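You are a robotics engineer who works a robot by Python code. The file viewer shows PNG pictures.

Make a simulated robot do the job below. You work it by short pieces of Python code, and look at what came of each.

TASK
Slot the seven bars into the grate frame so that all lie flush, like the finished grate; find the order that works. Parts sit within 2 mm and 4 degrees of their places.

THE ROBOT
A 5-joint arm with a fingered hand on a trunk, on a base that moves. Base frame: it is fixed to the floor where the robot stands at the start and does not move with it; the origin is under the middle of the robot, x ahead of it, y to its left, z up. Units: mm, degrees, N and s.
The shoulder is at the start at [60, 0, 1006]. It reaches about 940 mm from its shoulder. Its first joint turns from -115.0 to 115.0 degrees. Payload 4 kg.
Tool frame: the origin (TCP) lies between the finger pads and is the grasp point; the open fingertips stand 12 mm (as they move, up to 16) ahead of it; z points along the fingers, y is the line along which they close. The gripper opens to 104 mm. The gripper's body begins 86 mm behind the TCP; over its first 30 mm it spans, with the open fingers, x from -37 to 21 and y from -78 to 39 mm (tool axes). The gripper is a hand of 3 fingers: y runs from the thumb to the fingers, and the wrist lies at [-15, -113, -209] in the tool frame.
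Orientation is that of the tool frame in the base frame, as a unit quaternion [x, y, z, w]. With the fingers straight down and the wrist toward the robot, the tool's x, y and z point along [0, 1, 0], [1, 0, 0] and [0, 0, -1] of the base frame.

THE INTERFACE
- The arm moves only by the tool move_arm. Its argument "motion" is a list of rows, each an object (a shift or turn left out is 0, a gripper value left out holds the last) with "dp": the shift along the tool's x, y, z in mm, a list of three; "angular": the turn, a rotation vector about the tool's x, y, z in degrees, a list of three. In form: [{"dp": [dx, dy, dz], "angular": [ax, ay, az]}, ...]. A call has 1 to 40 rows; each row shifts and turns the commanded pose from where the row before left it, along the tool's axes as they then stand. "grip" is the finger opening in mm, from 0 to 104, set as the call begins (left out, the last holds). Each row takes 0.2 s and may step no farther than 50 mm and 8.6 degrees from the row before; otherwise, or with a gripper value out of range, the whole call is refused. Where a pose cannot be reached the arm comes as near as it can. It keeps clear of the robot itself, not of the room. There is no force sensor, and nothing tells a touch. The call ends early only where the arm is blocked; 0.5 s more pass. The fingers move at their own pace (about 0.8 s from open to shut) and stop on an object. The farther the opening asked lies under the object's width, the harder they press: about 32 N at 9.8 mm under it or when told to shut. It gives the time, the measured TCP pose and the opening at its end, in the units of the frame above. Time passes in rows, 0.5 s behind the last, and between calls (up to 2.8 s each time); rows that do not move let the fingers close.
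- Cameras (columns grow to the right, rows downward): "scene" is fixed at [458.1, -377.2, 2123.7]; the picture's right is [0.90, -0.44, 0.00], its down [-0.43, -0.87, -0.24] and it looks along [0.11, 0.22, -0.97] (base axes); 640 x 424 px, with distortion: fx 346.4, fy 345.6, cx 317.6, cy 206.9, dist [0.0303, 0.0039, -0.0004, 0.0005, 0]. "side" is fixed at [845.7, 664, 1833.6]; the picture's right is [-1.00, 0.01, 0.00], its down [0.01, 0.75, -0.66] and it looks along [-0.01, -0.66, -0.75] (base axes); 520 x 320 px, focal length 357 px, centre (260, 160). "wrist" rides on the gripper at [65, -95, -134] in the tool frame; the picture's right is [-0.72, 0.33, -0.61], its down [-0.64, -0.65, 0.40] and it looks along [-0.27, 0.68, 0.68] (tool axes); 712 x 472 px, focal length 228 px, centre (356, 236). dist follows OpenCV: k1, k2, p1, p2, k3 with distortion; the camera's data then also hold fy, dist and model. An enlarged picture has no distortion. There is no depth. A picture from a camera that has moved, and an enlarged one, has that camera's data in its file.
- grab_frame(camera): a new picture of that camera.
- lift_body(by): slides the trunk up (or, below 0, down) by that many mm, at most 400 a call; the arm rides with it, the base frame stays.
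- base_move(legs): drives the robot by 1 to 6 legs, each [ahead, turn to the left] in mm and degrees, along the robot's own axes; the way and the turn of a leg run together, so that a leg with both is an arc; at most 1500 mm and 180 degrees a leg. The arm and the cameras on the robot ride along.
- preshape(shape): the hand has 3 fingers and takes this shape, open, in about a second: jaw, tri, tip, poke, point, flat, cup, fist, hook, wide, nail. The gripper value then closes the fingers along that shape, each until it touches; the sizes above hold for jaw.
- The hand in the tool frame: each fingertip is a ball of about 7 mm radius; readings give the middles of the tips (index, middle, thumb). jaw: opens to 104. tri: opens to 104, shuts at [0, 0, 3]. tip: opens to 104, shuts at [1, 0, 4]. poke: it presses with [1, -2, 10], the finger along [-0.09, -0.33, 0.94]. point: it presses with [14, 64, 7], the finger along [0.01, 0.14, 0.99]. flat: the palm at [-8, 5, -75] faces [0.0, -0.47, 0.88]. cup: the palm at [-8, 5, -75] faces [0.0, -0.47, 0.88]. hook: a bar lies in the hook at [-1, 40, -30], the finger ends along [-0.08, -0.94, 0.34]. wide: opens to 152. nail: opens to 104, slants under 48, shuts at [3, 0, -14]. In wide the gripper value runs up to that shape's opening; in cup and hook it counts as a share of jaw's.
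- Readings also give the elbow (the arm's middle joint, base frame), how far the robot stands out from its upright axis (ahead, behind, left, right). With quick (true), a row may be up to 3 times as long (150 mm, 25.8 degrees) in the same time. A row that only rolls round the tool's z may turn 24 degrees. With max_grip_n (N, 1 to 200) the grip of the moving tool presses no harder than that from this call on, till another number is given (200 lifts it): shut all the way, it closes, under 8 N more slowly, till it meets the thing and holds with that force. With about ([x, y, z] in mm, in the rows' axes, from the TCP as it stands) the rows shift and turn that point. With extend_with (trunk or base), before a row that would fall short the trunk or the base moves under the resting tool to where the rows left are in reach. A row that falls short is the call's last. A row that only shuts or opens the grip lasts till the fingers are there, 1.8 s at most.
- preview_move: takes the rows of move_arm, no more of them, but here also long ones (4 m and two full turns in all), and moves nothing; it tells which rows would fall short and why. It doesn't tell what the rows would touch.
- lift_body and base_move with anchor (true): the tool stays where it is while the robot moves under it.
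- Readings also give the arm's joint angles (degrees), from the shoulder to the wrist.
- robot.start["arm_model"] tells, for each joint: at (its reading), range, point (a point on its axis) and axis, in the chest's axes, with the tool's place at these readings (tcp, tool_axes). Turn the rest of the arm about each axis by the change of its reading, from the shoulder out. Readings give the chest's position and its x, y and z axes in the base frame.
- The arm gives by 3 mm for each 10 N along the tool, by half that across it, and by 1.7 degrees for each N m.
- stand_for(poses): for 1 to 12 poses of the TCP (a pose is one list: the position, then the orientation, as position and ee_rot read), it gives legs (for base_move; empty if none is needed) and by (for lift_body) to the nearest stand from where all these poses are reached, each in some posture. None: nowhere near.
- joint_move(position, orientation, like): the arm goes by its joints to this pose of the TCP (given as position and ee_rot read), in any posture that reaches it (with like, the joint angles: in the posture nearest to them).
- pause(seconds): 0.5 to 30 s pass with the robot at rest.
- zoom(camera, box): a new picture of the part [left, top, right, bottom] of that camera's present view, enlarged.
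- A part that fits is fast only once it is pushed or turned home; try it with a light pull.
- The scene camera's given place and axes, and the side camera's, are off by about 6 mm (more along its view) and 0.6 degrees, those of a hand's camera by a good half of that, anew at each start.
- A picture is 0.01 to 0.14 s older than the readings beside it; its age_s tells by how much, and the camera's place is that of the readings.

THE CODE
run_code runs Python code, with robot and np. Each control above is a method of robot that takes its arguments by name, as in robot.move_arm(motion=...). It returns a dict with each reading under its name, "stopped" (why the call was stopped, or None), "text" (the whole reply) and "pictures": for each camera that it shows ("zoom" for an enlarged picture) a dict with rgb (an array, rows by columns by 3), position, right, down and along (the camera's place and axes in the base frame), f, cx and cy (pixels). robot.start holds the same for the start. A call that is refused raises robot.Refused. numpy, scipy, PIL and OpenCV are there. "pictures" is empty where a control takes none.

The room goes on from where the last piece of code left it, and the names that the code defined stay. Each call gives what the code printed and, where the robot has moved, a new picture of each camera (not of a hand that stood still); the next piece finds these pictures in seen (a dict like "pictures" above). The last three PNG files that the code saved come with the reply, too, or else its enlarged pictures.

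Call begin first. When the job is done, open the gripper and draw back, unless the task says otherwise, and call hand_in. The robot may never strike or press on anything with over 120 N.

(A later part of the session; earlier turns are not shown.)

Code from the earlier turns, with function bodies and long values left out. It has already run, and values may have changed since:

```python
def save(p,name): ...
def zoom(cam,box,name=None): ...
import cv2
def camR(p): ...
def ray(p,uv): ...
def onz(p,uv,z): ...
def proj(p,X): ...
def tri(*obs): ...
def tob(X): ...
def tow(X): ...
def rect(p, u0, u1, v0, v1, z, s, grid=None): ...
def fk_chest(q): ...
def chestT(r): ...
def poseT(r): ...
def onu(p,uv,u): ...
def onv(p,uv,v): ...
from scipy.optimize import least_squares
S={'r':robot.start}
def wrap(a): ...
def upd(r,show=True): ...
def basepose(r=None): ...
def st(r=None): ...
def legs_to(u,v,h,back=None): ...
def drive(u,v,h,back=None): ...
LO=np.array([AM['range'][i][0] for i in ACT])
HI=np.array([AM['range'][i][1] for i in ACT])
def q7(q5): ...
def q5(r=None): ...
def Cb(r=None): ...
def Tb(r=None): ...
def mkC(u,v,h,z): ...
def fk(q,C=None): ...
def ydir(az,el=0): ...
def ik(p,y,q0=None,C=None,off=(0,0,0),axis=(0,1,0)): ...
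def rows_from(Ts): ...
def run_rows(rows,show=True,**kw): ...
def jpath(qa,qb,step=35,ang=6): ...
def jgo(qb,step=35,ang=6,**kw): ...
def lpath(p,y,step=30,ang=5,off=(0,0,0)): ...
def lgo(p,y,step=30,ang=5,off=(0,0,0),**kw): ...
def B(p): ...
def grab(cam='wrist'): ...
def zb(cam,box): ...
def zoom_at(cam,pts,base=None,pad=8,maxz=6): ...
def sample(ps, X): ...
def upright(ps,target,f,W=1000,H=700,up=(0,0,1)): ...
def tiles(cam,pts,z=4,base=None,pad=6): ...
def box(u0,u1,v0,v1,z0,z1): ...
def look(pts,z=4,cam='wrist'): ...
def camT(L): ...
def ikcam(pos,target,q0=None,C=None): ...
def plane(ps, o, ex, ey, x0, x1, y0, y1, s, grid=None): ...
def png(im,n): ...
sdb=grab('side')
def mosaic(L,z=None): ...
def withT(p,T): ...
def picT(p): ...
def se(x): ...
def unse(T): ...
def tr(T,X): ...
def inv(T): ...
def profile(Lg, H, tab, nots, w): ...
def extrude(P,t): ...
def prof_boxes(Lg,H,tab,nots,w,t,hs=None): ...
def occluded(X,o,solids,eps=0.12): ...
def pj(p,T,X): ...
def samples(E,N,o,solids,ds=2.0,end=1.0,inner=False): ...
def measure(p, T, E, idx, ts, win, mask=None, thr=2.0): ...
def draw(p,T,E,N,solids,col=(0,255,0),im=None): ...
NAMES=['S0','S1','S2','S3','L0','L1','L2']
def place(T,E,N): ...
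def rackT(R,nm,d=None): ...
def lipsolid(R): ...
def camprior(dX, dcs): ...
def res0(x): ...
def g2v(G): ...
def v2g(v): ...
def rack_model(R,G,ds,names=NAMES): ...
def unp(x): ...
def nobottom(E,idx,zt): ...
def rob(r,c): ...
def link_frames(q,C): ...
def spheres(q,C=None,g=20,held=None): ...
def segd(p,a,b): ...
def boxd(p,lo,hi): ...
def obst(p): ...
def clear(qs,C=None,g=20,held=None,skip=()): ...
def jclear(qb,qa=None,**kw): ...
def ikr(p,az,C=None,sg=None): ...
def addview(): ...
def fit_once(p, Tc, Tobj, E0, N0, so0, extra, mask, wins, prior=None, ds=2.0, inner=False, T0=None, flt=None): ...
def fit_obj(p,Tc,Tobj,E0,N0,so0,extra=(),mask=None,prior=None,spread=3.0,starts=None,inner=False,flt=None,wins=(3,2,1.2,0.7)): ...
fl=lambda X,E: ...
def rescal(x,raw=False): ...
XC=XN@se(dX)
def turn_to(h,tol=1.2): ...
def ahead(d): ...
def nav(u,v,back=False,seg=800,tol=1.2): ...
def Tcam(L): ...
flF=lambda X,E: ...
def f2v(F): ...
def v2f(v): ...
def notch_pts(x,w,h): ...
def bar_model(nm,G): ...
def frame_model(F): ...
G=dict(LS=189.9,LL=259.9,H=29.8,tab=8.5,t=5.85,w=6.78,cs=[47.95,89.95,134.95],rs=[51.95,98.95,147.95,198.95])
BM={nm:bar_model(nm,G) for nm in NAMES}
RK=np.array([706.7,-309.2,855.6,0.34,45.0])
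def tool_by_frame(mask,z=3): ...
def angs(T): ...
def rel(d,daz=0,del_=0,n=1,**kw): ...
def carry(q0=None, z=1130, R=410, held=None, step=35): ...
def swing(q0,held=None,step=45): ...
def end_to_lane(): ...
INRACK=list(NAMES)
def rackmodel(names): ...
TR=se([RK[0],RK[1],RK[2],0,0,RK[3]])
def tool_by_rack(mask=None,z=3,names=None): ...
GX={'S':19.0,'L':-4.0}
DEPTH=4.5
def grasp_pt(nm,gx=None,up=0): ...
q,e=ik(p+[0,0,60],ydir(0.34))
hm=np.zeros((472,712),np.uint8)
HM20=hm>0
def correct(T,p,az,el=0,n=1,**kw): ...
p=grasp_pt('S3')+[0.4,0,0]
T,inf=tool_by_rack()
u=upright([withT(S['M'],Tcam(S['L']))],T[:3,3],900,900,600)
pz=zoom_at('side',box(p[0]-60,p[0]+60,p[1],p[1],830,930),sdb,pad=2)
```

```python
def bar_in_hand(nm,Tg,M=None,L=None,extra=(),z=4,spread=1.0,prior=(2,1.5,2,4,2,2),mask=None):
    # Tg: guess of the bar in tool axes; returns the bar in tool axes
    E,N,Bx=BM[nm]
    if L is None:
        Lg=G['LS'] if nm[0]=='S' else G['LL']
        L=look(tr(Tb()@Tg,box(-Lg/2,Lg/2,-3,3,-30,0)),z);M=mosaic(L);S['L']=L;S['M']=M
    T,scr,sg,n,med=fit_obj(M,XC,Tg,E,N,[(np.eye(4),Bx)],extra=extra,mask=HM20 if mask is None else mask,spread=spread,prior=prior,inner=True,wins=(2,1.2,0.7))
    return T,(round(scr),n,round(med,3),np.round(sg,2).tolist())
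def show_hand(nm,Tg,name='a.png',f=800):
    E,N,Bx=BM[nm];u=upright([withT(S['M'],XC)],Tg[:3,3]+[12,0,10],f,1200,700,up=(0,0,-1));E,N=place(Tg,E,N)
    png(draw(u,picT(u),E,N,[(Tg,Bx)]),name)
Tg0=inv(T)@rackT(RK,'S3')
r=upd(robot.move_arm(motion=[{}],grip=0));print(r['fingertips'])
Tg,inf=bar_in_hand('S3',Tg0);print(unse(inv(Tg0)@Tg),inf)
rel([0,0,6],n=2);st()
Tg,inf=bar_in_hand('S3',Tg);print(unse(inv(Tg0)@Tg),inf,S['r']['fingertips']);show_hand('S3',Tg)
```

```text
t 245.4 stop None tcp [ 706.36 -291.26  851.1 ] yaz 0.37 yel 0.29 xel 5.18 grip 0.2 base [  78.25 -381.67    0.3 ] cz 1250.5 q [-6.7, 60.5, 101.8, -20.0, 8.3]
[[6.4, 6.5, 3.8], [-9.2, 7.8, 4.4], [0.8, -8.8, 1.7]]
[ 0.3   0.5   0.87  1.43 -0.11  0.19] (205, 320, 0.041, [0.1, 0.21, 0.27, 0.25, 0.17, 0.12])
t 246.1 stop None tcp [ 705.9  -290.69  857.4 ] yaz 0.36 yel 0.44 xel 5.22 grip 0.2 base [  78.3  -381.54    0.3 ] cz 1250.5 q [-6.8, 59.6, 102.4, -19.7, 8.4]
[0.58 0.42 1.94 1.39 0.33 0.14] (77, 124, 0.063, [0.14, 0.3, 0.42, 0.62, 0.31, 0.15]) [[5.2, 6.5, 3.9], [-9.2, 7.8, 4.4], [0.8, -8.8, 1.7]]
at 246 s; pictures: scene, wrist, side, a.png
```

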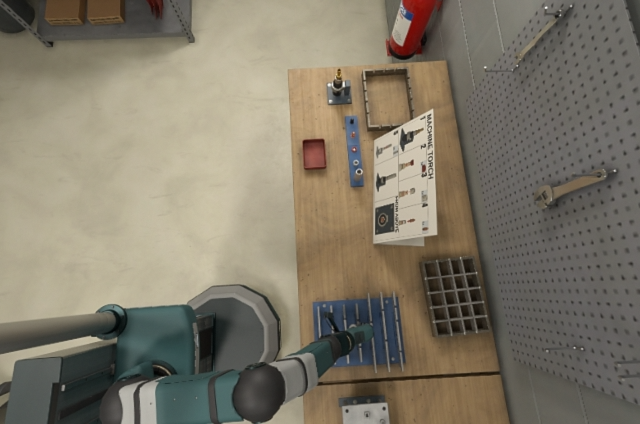

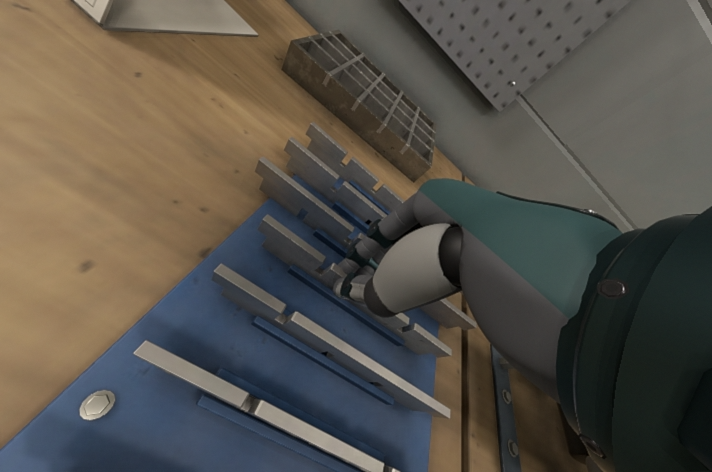

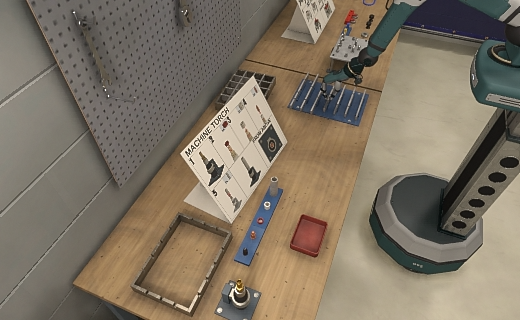

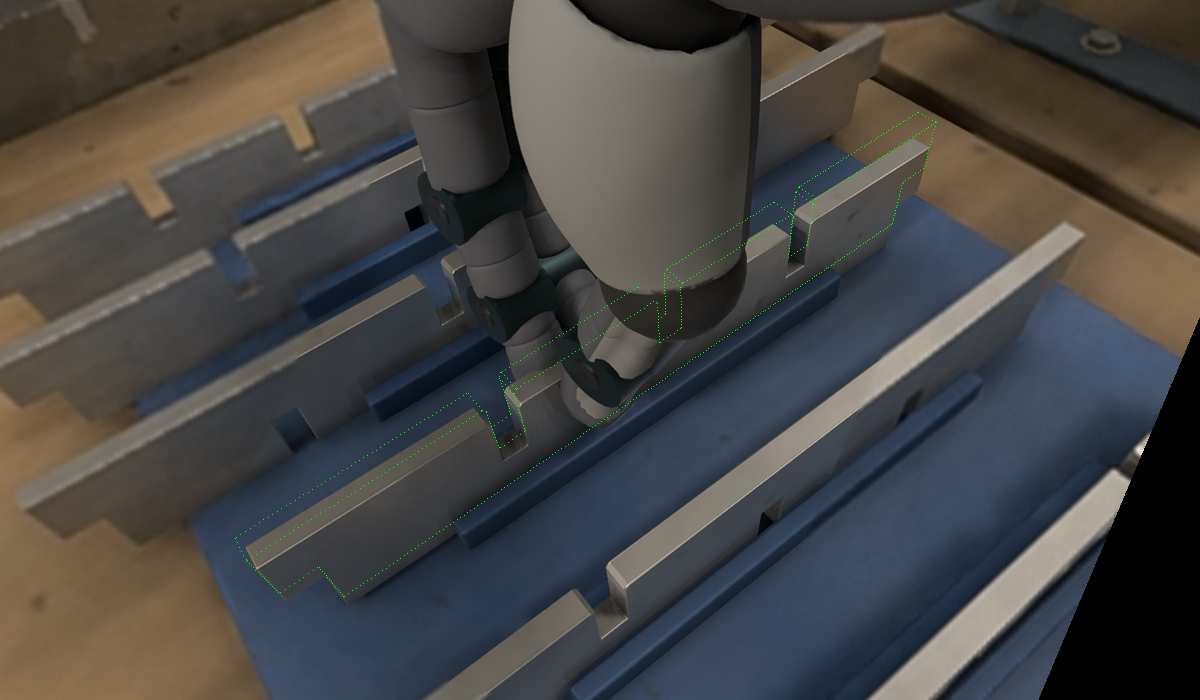

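```python
others=[n for n in NAMES if n!='S3']
T,inf=tool_by_rack(names=others);print(T[:3,3]-p,angs(T),inf)
Tg_r=inv(T)@rackT(RK,'S3')
Tg,inf=bar_in_hand('S3',Tg_r,spread=2.0);print('bar vs rack place',unse(inv(Tg_r)@Tg),inf);show_hand('S3',Tg,f=1100)
pz=zoom_at('side',box(p[0]-20,p[0]+20,p[1],p[1],840,880),sdb,pad=2);png(cv2.resize(pz['rgb'],None,fx=2,fy=2,interpolation=cv2.INTER_CUBIC),'b.png')
```

```text
[-0.15  0.5   5.6 ] [0.39 0.3  5.06] (672, 779, 0.048)
bar vs rack place [ 0.61  0.35  1.25  1.52 -0.9   0.1 ] (199, 327, 0.05, [0.09, 0.2, 0.27, 0.27, 0.16, 0.11])
at 246 s; pictures: a.png, b.png
```

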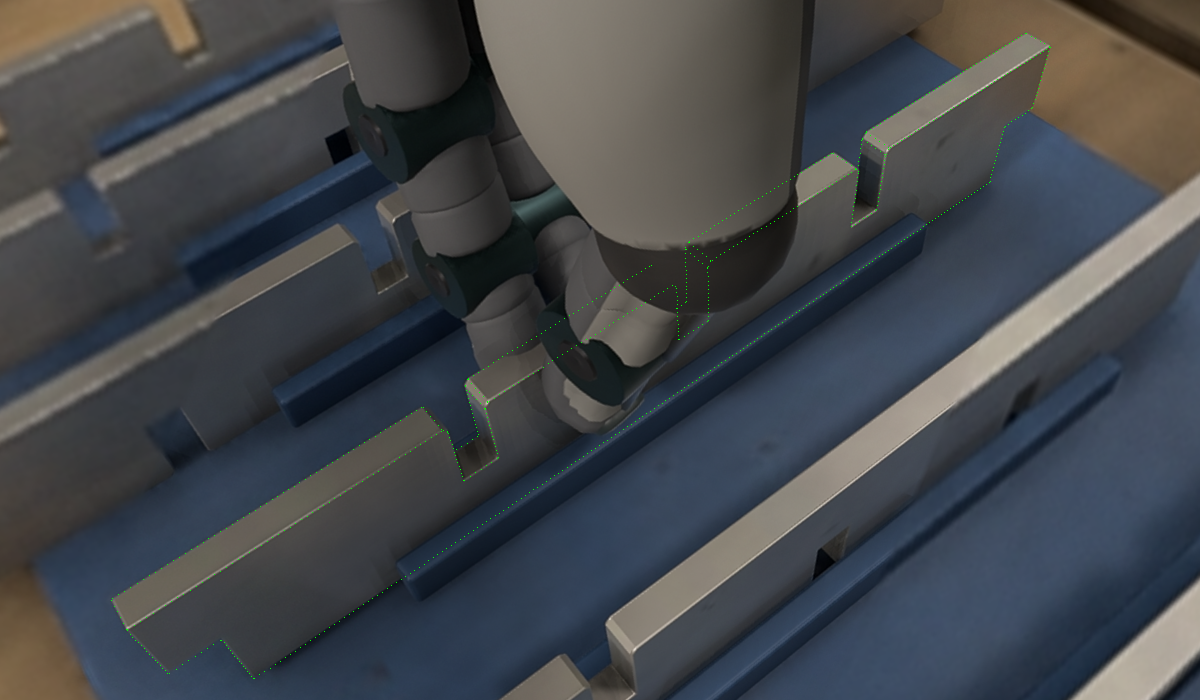

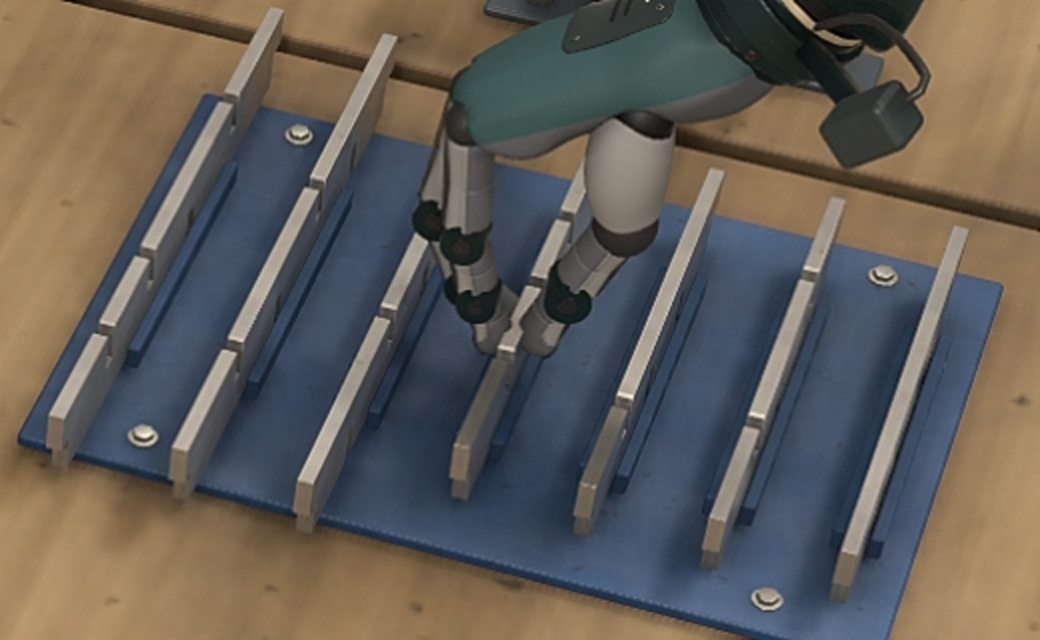

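```python
def rack_state(nm,Tg=None,show=False):
    others=[n for n in INRACK if n!=nm]
    T,inf=tool_by_rack(names=others,z=3.5);Tg_r=inv(T)@rackT(RK,nm)
    c=[bar_in_hand(nm,g,S['M'],S['L'],spread=1.5,extra=[(inv(T)@lipsolid(RK)[0],lipsolid(RK)[1])]) for g in [Tg_r]+([Tg] if Tg is not None else [])]
    Tg,inf2=max(c,key=lambda a:a[1][0])
    print('tcp-grasp',T[:3,3]-grasp_pt(nm),angs(T),'| bar vs rack',unse(inv(Tg_r)@Tg),inf2[:3],'| w',S['r']['grip_width'],S['r']['fingertips'])
    if show: show_hand(nm,Tg,f=1100)
    return T,Tg
r=upd(robot.pause(seconds=2));T,Tg=rack_state('S3',Tg)
rel([0,0,-2]);T,Tg=rack_state('S3',Tg)
r=upd(robot.move_arm(motion=[{}],grip=18));print(r['text']);T,Tg=rack_state('S3',Tg)
```

```text
t 248.1 stop None tcp [ 705.99 -290.65  857.7 ] yaz 0.36 yel 0.44 xel 5.22 grip 0.2 base [  78.3  -381.54    0.3 ] cz 1250.5 q [-6.8, 59.6, 102.4, -19.7, 8.3]
tcp-grasp [0.24 0.47 5.99] [0.39 0.3  5.06] | bar vs rack [ 0.84  0.54  0.29  0.84 -0.12  0.09] (185, 280, 0.041) | w 0.2 [[5.2, 6.5, 3.9], [-9.2, 7.8, 4.4], [0.8, -8.8, 1.7]]
tcp-grasp [0.46 0.49 5.74] [0.39 0.36 5.08] | bar vs rack [ 0.85  0.38  0.29  1.07 -0.11  0.09] (185, 279, 0.038) | w 0.2 [[5.2, 6.5, 3.9], [-9.2, 7.8, 4.4], [0.8, -8.8, 1.7]]
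t 249.7 stop None tcp [ 706.15 -291.02  854.3 ] yaz 0.46 yel 0.39 xel 5.12 grip 17.9 base [  78.12 -381.61    0.3 ] cz 1250.5 q [-6.7, 59.8, 102.3, -19.8, 8.3]
clock: 249.7
position: [536.3, -543.8, 854.3]
ee_rot: [0.831, 0.555, 0.039, -0.022]
grip_width: 17.9
shape: jaw
fingertips: [[6.2, 17.0, 3.3], [-11.4, 15.9, 3.2], [0.3, -16.2, 3.6]]
joint angles: [-6.7, 59.8, 0.0, 102.3, 0.0, -19.8, 8.3]
elbow: [279.2, -490.9, 1387.3]
joints allow a turn about the tool's z of: [0.0, 0.0]
trunk travel left (down, up): [-763.0, 227.0]
robot x, y, heading: [-77.8, -380.8, -22.8]
stands out: [683.0, 286.0, 326.0, 326.0]
chest position: [-77.2, -381.8, 1250.5]
chest axes: [[0.9225, -0.3859, -0.0001], [0.3859, 0.9225, -0.0001], [0.0001, 0.0001, 1.0]]
tcp-grasp [-0.46 -0.16  3.81] [0.37 0.24 5.04] | bar vs rack [ 0.82  1.12  0.16 -0.24 -0.12  0.09] (180, 277, 0.042) | w 17.9 [[6.2, 17.0, 3.3], [-11.4, 15.9, 3.2], [0.3, -16.2, 3.6]]
at 250 s; pictures: scene, wrist, side, 351_zoom.png, 352_zoom.png, 353_zoom.png
```

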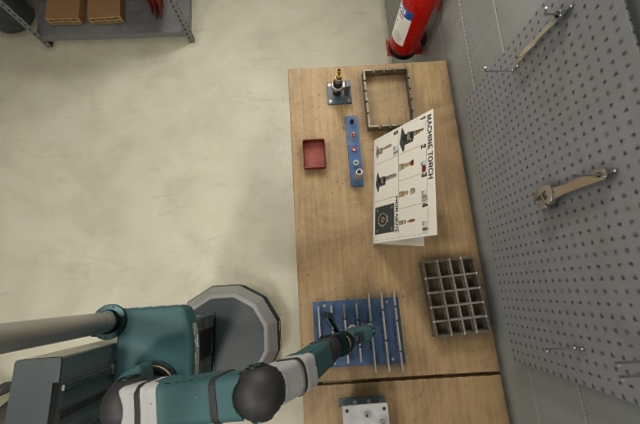

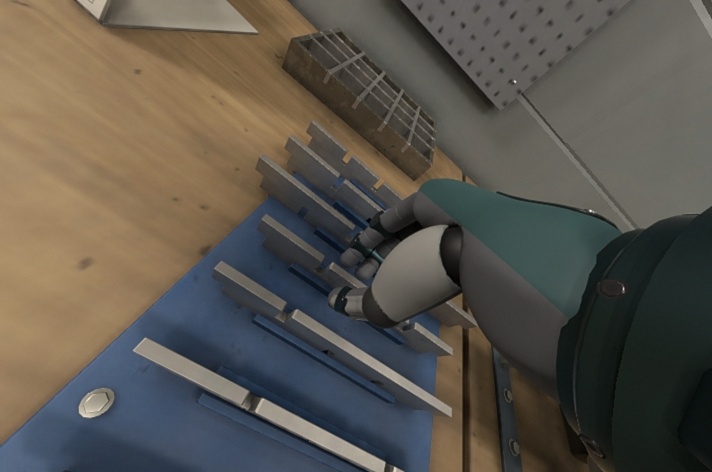

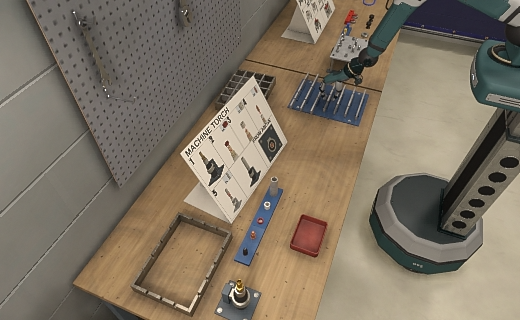

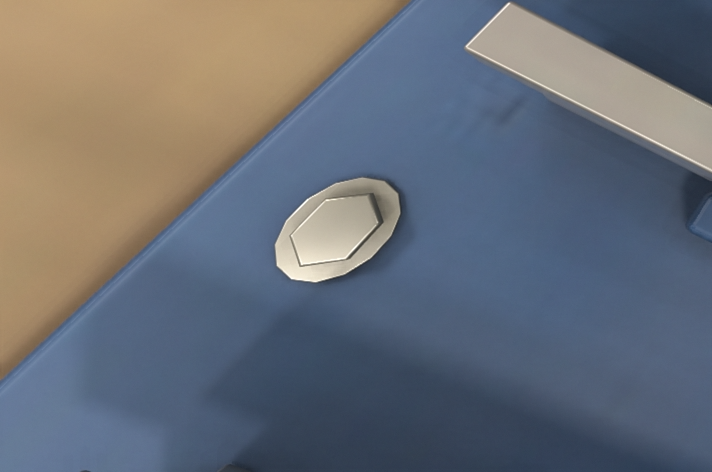

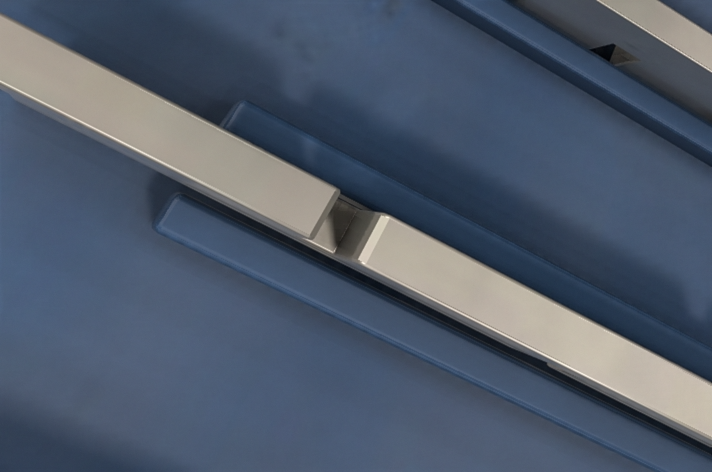

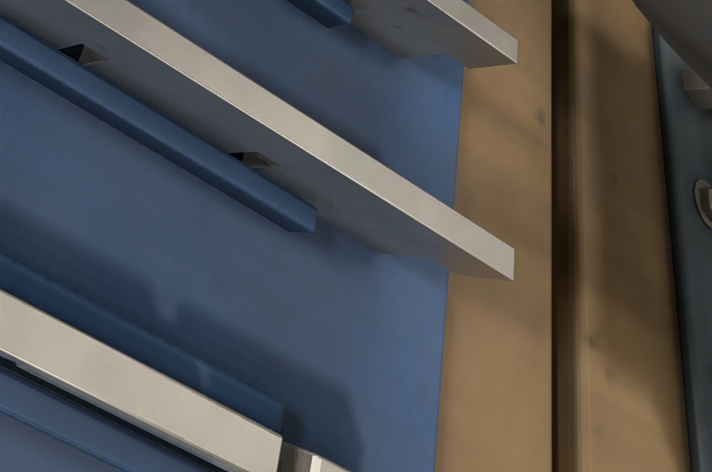

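```python
def tips_overlay(f=2000,Tg=None,nm=None):
    L=look(tr(Tb(),box(-25,25,-28,28,-15,22)),5);M=mosaic(L)
    u=upright([withT(M,XC)],[0,0,3],f,800,700,up=(0,0,-1));im=u['rgb'].copy()
    for c in S['r']['fingertips']:
        q,dz=pj(u,picT(u),np.array([c],float));cv2.circle(im,(int(q[0,0]),int(q[0,1])),int(7*f/dz[0]),(0,255,0),1)
    return im
DEPTH=9.0
p=grasp_pt('S3')+[-0.5,0,0]
correct(T,p,0.34,n=2);T,Tg=rack_state('S3')
a=tips_overlay()
pz=zoom_at('side',box(p[0]-20,p[0]+20,p[1],p[1],840,880),sdb,pad=2)
r=upd(robot.move_arm(motion=[{},{},{},{},{}],grip=0));T,Tg=rack_state('S3',Tg)
b_=tips_overlay();png(np.hstack([a,b_]),'a.png')
pz2=zoom_at('side',box(p[0]-20,p[0]+20,p[1],p[1],840,880),sdb,pad=2)
png(cv2.resize(np.hstack([pz['rgb'][60:240,170:350],pz2['rgb'][60:240,170:350]]),None,fx=4,fy=4,interpolation=cv2.INTER_CUBIC),'b.png')
```

```text
tcp-grasp [-0.91 -0.85 -0.17] [ 0.3  -0.32  4.94] | bar vs rack [ 0.83  1.14  0.2  -0.28 -0.1   0.09] (178, 269, 0.037) | w 18.8 [[6.2, 15.8, 4.7], [-11.4, 15.9, 3.2], [0.3, -16.2, 3.6]]
t 252.4 stop None tcp [ 705.9  -292.75  846.6 ] yaz 0.32 yel -0.00 xel 4.96 grip 1.9 base [  78.38 -381.72    0.3 ] cz 1250.5 q [-6.6, 61.0, 101.3, -19.6, 8.3]
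tcp-grasp [ 0.28 -1.82  0.43] [ 0.25 -0.11  4.94] | bar vs rack [ 0.17 -3.19  0.86  8.12 -0.33  0.16] (174, 254, 0.047) | w 1.9 [[6.5, 7.9, 3.6], [-8.9, 9.1, 2.5], [1.1, -5.5, 2.4]]
at 252 s; pictures: scene, wrist, side, a.png, b.png
```

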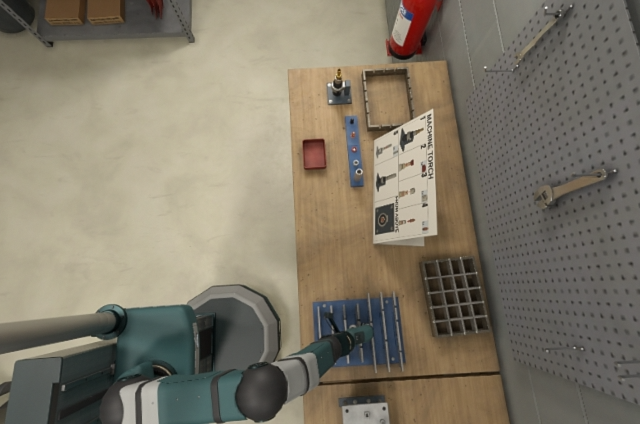

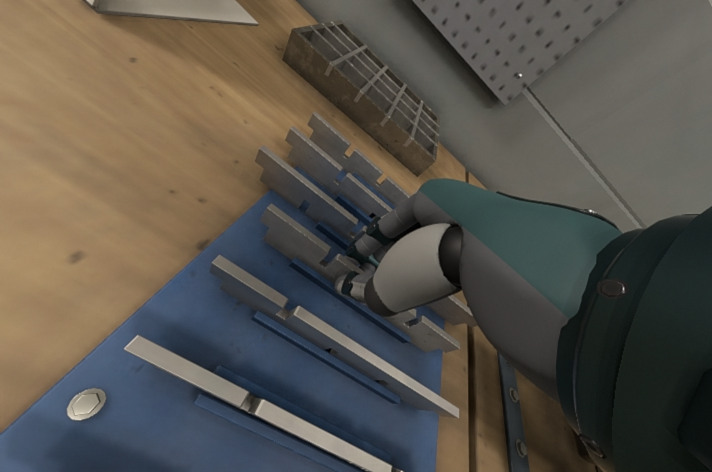

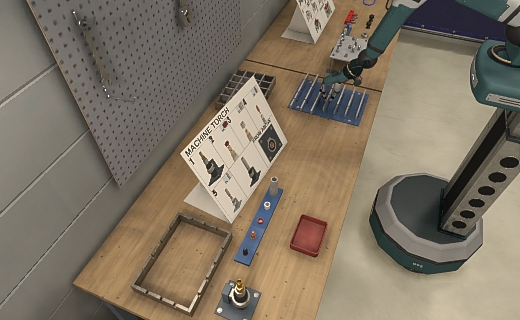

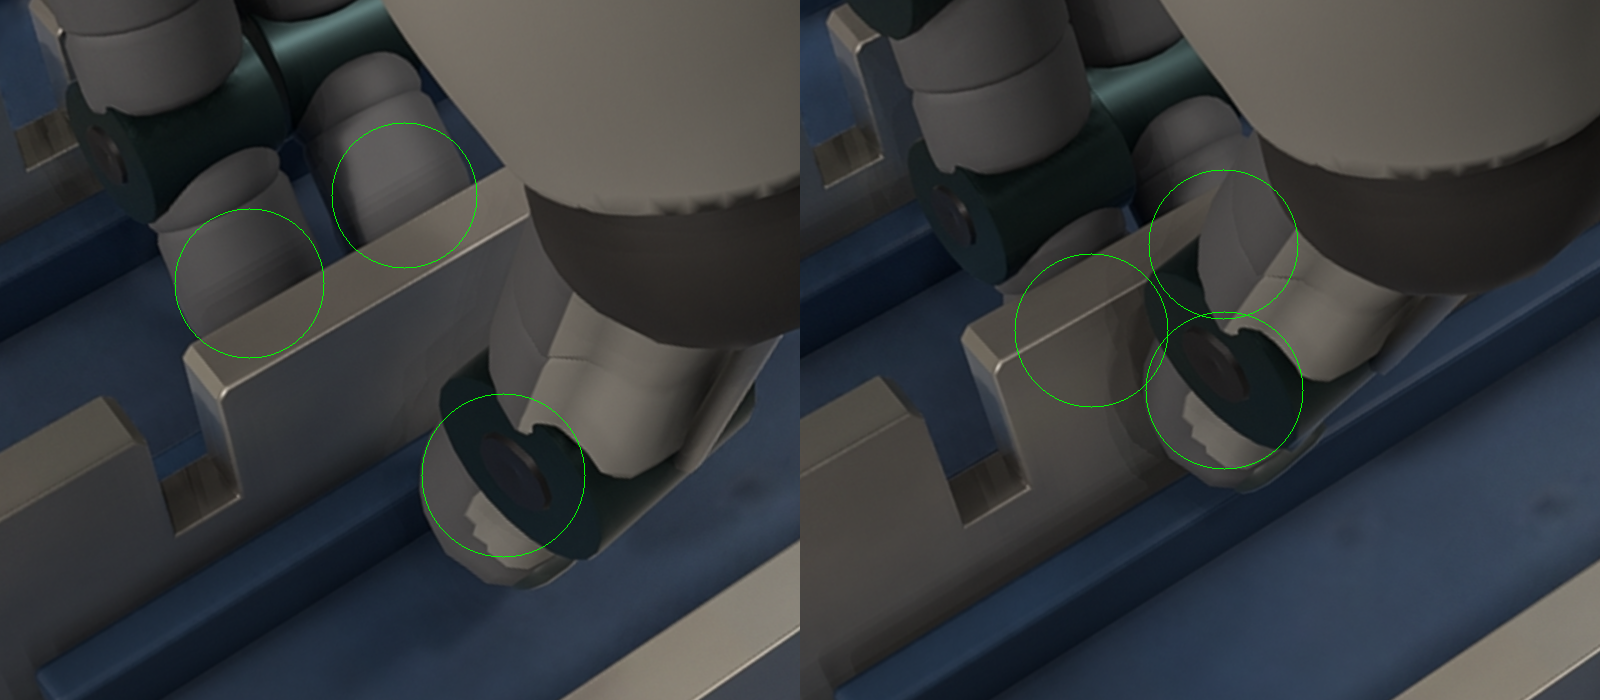

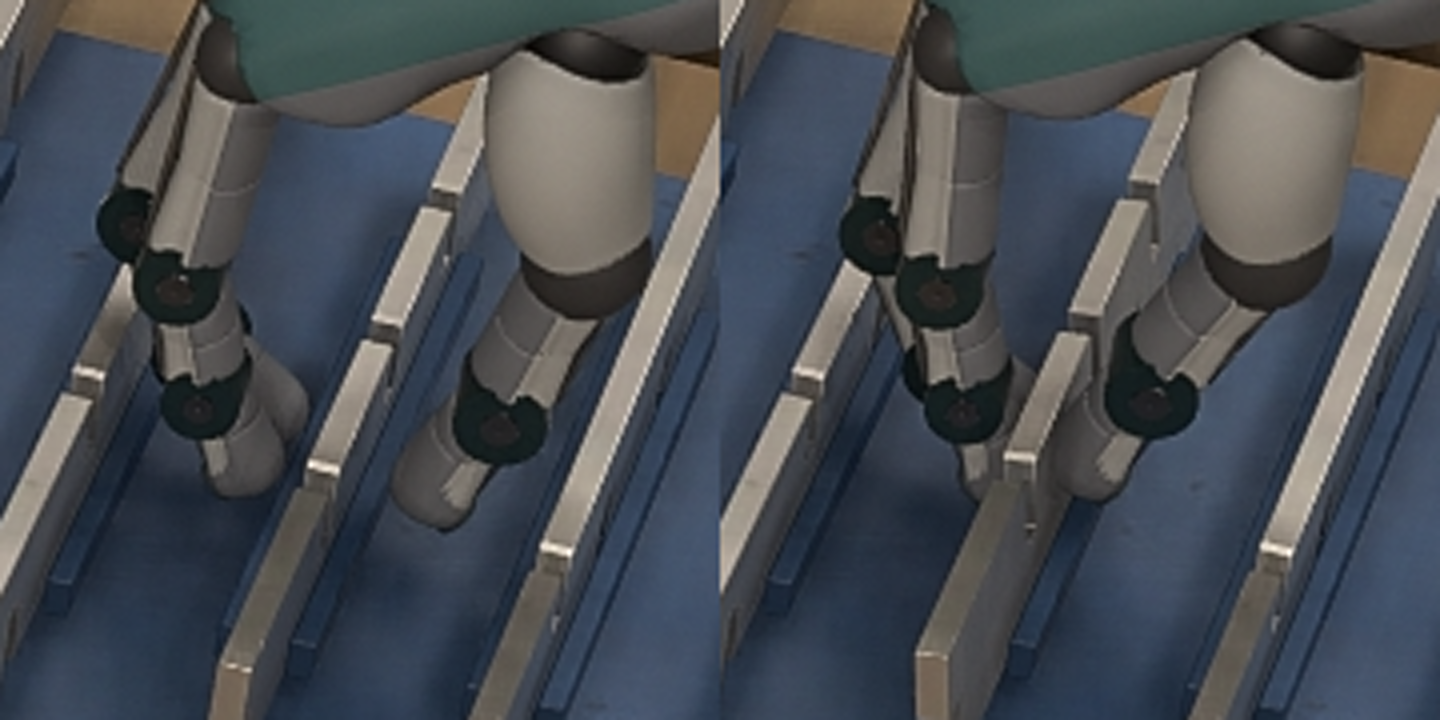

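```python
Tg_prev=Tg.copy()
rel([0,0,4],n=2);T,Tg=rack_state('S3',Tg);print('in hand change',unse(inv(Tg_prev)@Tg))
r=upd(robot.pause(seconds=2),False);T,Tg=rack_state('S3',Tg,show=True);print('in hand change',unse(inv(Tg_prev)@Tg))
```

```text
tcp-grasp [ 0.12 -1.38  3.36] [ 0.24 -0.25  4.97] | bar vs rack [ 0.39 -2.68  3.02  7.12 -1.81  0.22] (175, 253, 0.045) | w 1.6 [[6.5, 7.9, 3.6], [-8.8, 9.4, 3.4], [1.0, -6.0, 2.5]]
in hand change [-0.22  0.26 -0.79 -1.14 -1.44  0.18]
tcp-grasp [ 0.3  -1.17  3.62] [ 0.25 -0.24  4.99] | bar vs rack [ 0.68 -2.85  3.26  7.46 -1.98  0.24] (175, 252, 0.047) | w 1.6 [[6.5, 7.9, 3.6], [-8.8, 9.4, 3.4], [1.0, -6.0, 2.5]]
in hand change [-0.14  0.27 -0.81 -0.79 -1.6   0.2 ]
at 255 s; pictures: scene, wrist, side, a.png
```

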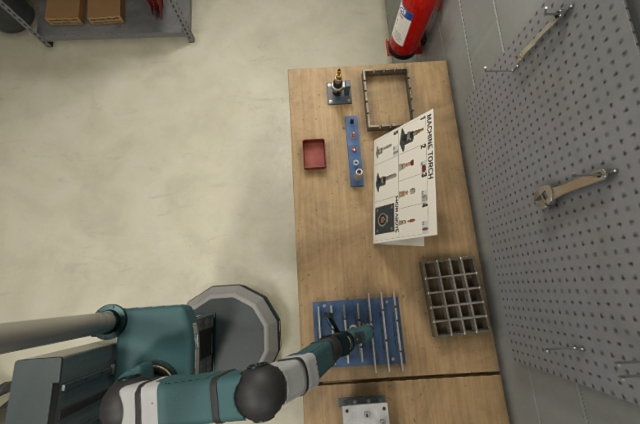

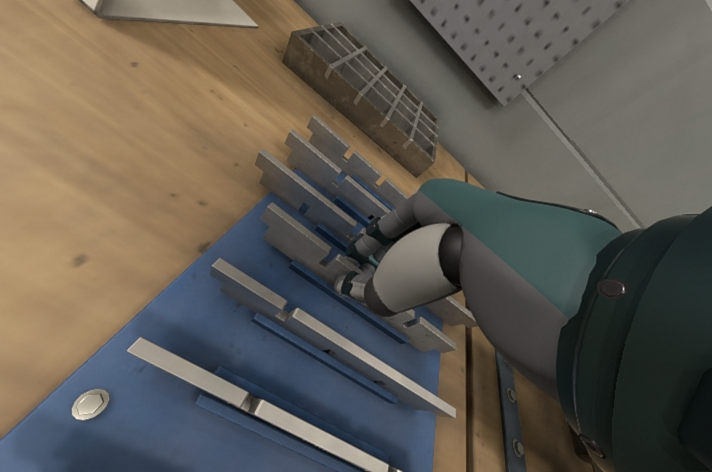

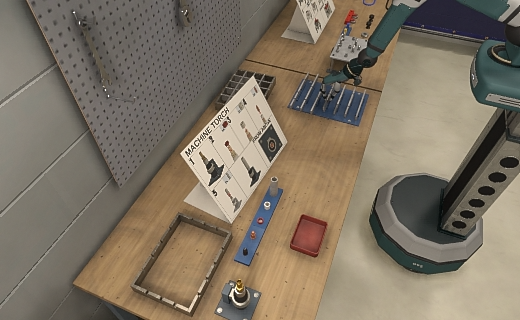

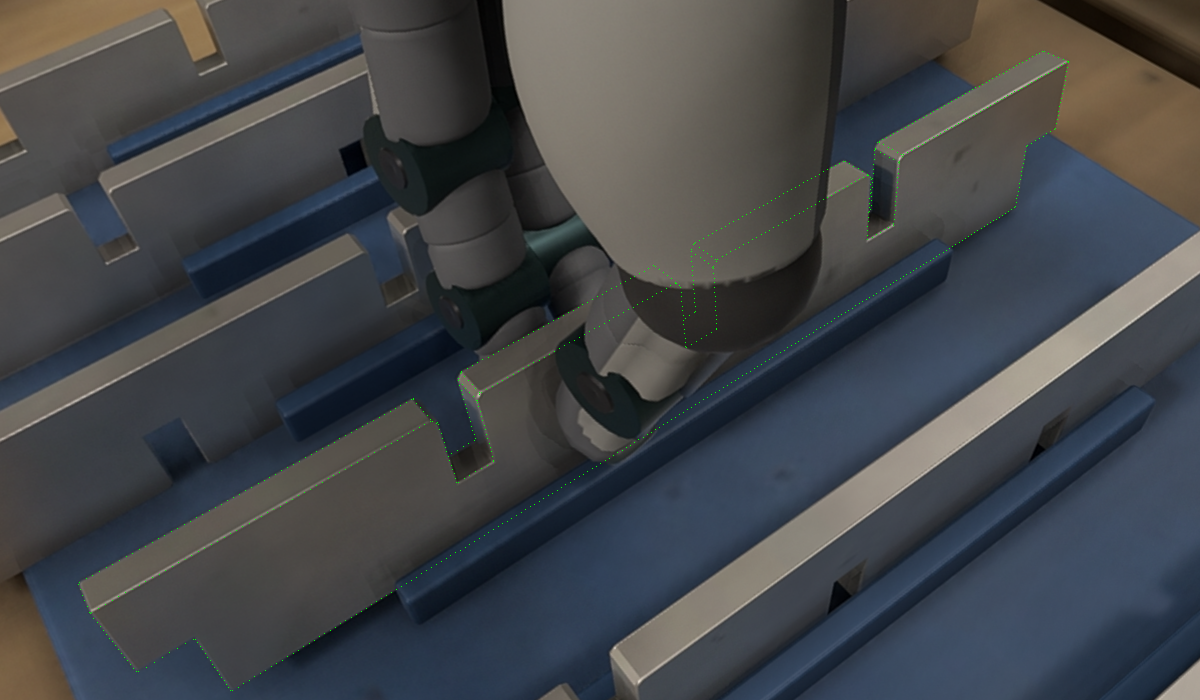

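```python
rel([0,0,5],n=2);T,Tg=rack_state('S3',Tg@se([0,0,-0.5,0,-1.5,0]));print('in hand change',unse(inv(Tg_prev)@Tg))
r=upd(robot.pause(seconds=3),False);T,Tg=rack_state('S3',Tg,show=True);print('in hand change',unse(inv(Tg_prev)@Tg))
```

```text
tcp-grasp [-0.1   0.17  8.15] [ 0.29 -0.2   5.06] | bar vs rack [ 2.07 -2.11  7.49  6.12 -2.65  0.26] (194, 275, 0.043) | w 1.1 [[6.5, 7.9, 3.6], [-8.8, 9.4, 3.4], [1.0, -6.0, 2.5]]
in hand change [-0.08  0.59 -1.14 -2.09 -2.19  0.21]
tcp-grasp [-0.19  0.32  8.33] [ 0.31 -0.2   5.05] | bar vs rack [ 2.23 -1.4   7.68  4.68 -2.54  0.22] (195, 275, 0.042) | w 1.0 [[6.5, 7.9, 3.6], [-8.6, 9.0, 2.4], [1.0, -6.0, 2.5]]
in hand change [-0.07  1.2  -1.22 -3.53 -2.09  0.15]
at 259 s; pictures: scene, wrist, side, a.png
```

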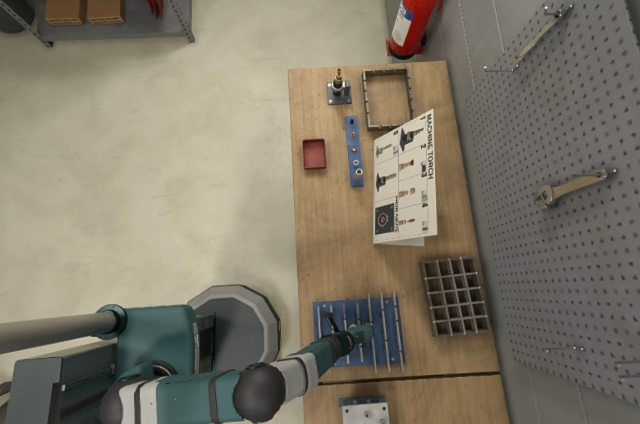

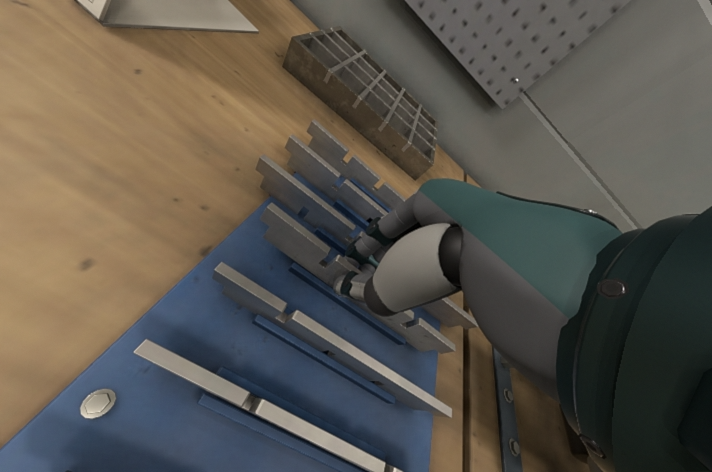

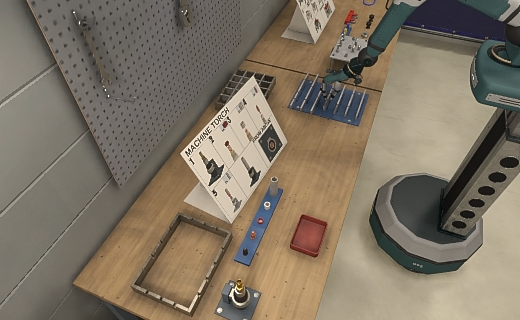

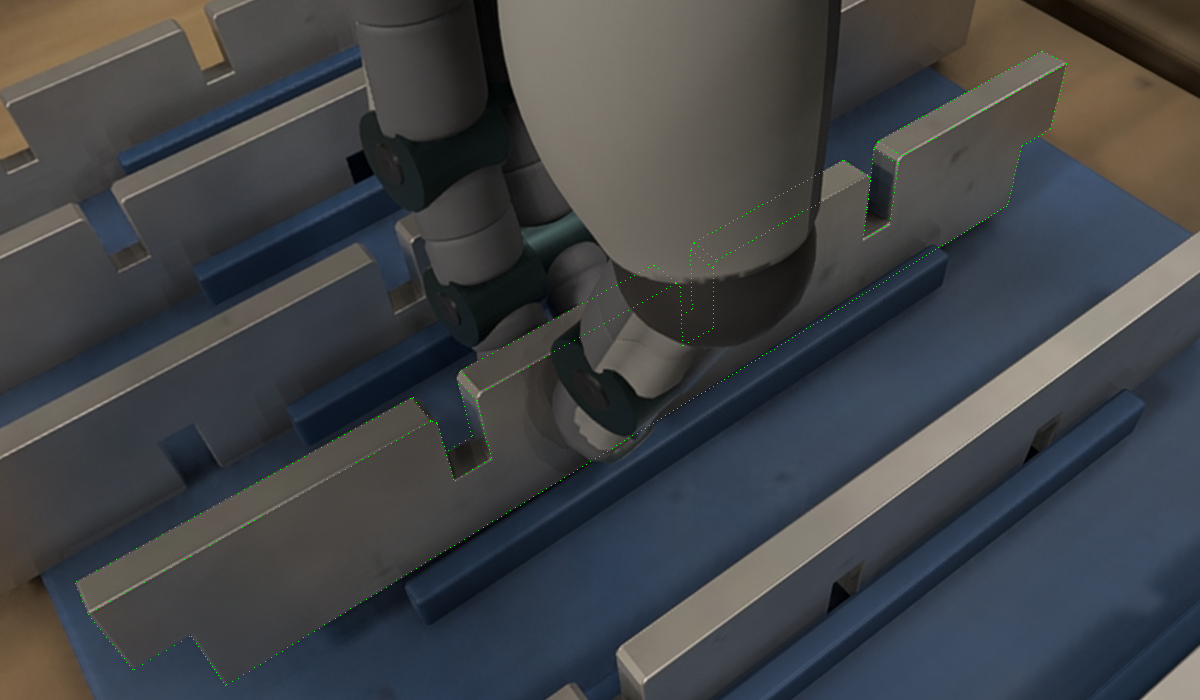

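```python
rel([0,0,6],n=2);T,Tg=rack_state('S3',Tg);print('in hand change',unse(inv(Tg_prev)@Tg))
for s_ in (5,15,20):
    r=upd(robot.pause(seconds=s_),False);T,Tg=rack_state('S3',Tg);print(r['clock'],'in hand change',unse(inv(Tg_prev)@Tg))
show_hand('S3',Tg,f=1100)
```

```text
tcp-grasp [ 0.14  0.61 15.18] [ 0.32 -0.2   5.04] | bar vs rack [ 2.46 -1.71 14.3   5.78 -3.15  0.53] (221, 300, 0.043) | w 1.4 [[7.1, 6.7, 3.8], [-9.4, 8.1, 2.7], [1.0, -7.4, 1.5]]
in hand change [-0.13  1.2  -1.46 -2.44 -2.69  0.49]
tcp-grasp [-0.03  0.42 14.86] [ 0.31 -0.25  5.03] | bar vs rack [ 1.94 -0.94 13.53  5.72 -4.26 -0.13] (215, 300, 0.045) | w 0.8 [[7.1, 6.7, 3.8], [-11.6, 7.0, 1.9], [1.0, -7.4, 1.5]]
264.6 in hand change [-0.46  1.73 -1.98 -2.55 -3.86 -0.06]
tcp-grasp [-0.1   0.07 14.93] [ 0.27 -0.28  5.04] | bar vs rack [ 1.32 -1.   14.18  7.52 -6.07  2.74] (102, 173, 0.103) | w 1.6 [[7.2, 6.0, 4.5], [-10.2, 7.4, 2.6], [0.6, -7.8, 1.9]]
279.6 in hand change [-0.73  1.68 -1.38 -0.76 -5.44  2.96]
tcp-grasp [-0.05  0.31 14.88] [ 0.3  -0.27  5.04] | bar vs rack [ 1.93 -0.53 13.26  4.04 -5.67  2.41] (200, 273, 0.036) | w 1.6 [[7.2, 6.0, 4.5], [-10.2, 7.4, 2.6], [0.6, -7.8, 1.9]]
299.6 in hand change [-0.36  2.07 -2.34 -4.23 -5.07  2.58]
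at 300 s; pictures: scene, wrist, side, a.png
```

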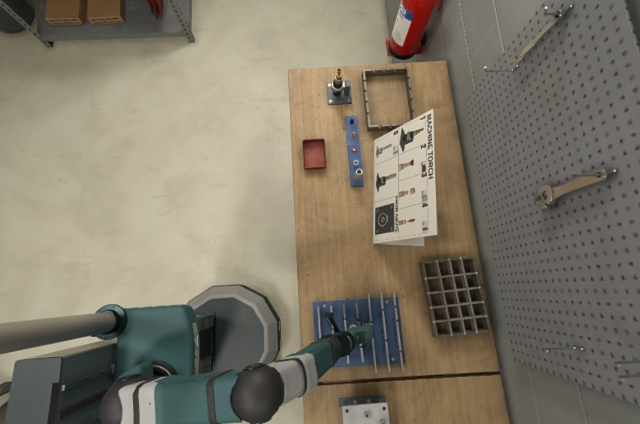

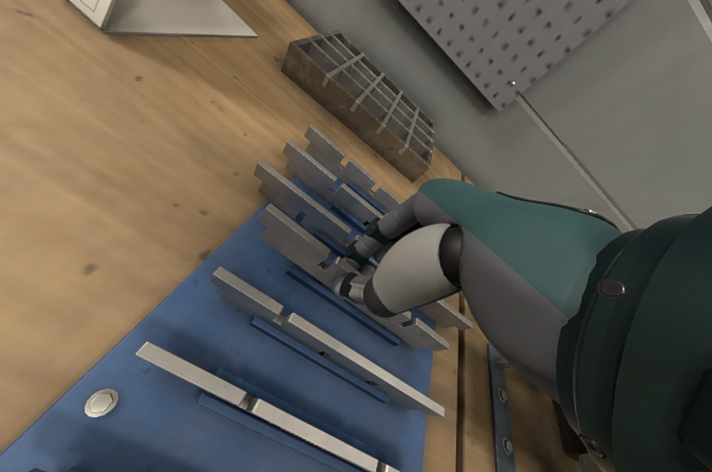

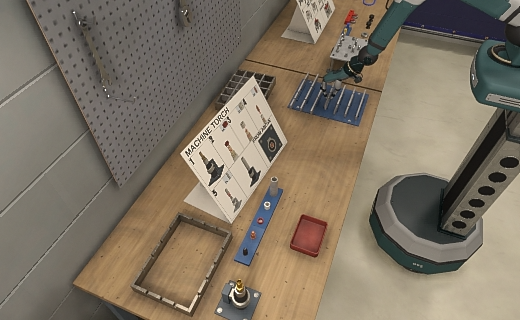

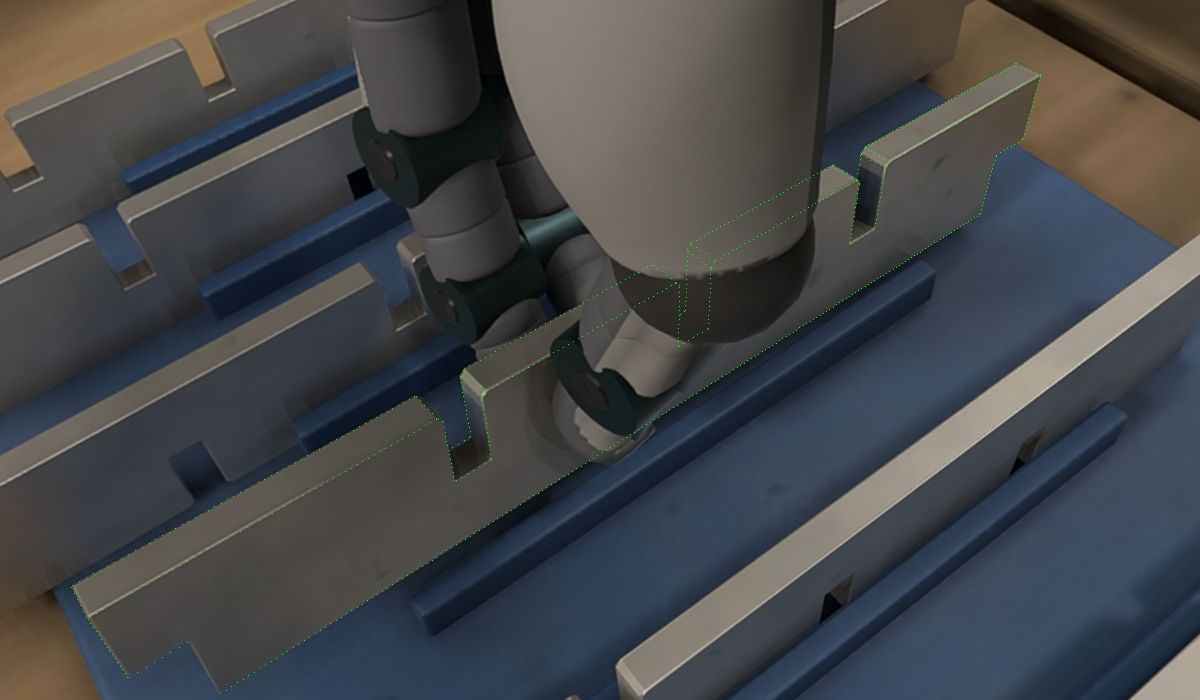

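```python
def servo(Tbar,Tg,ref,ptgt,ytgt,n=1,**kw):
    # move so that the bar's point ref comes to ptgt and its y axis to ytgt (relative to the measured state)
    qa=q5();Ta=fk(qa);off=tr(Tg,[ref])[0];ax=Tg[:3,1]
    pa=tr(Ta,[off])[0];ya=Ta[:3,:3]@ax;d=np.array(ptgt,float)-tr(Tbar,[ref])[0];dy=np.array(ytgt,float)-Tbar[:3,1]
    Ts=[Ta];q=qa
    for t in np.linspace(0,1,n+1)[1:]:
        yy=ya+dy*t;q,e=ik(pa+d*t,yy/np.linalg.norm(yy),q,off=off,axis=ax);assert e<0.3,(e,q);Ts.append(fk(q))
    return run_rows(rows_from(Ts),show=False,**kw)
Tslot=rackT(RK,'S3')
def rep(Tbar,Tslot,Lh=86.5):
    D=inv(Tslot)@Tbar;P=tr(D,[[-Lh,0,-30],[Lh,0,-30]])+[0,0,30]
    print('   A',P[0]+[Lh,0,0],'B',P[1]-[Lh,0,0],'rpy',unse(D)[3:])
rep(T@Tg,Tslot)
servo(T@Tg,Tg,[0,0,-30],tr(Tslot,[[0,0,-30+14.5]])[0],Tslot[:3,1],n=2)
T,Tg=rack_state('S3',Tg);rep(T@Tg,Tslot)
```

```text
A [ 5.35 -1.68  4.81] B [ 4.35  4.97 22.15] rpy [ 4.04 -5.67  2.41]
tcp-grasp [ 0.22 -4.98 16.88] [-2.59  3.54  7.31] | bar vs rack [-3.64  0.53 14.43 -0.08 -8.01 -0.05] (204, 274, 0.034) | w 1.6 [[7.2, 6.0, 4.5], [-10.2, 7.4, 2.6], [0.6, -7.8, 1.9]]
   A [1.38 0.55 2.67] B [-0.3   0.42 26.78] rpy [-0.08 -8.01 -0.05]
at 301 s; pictures: scene, wrist, side, 485_zoom.png, 486_zoom.png, 487_zoom.png
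```

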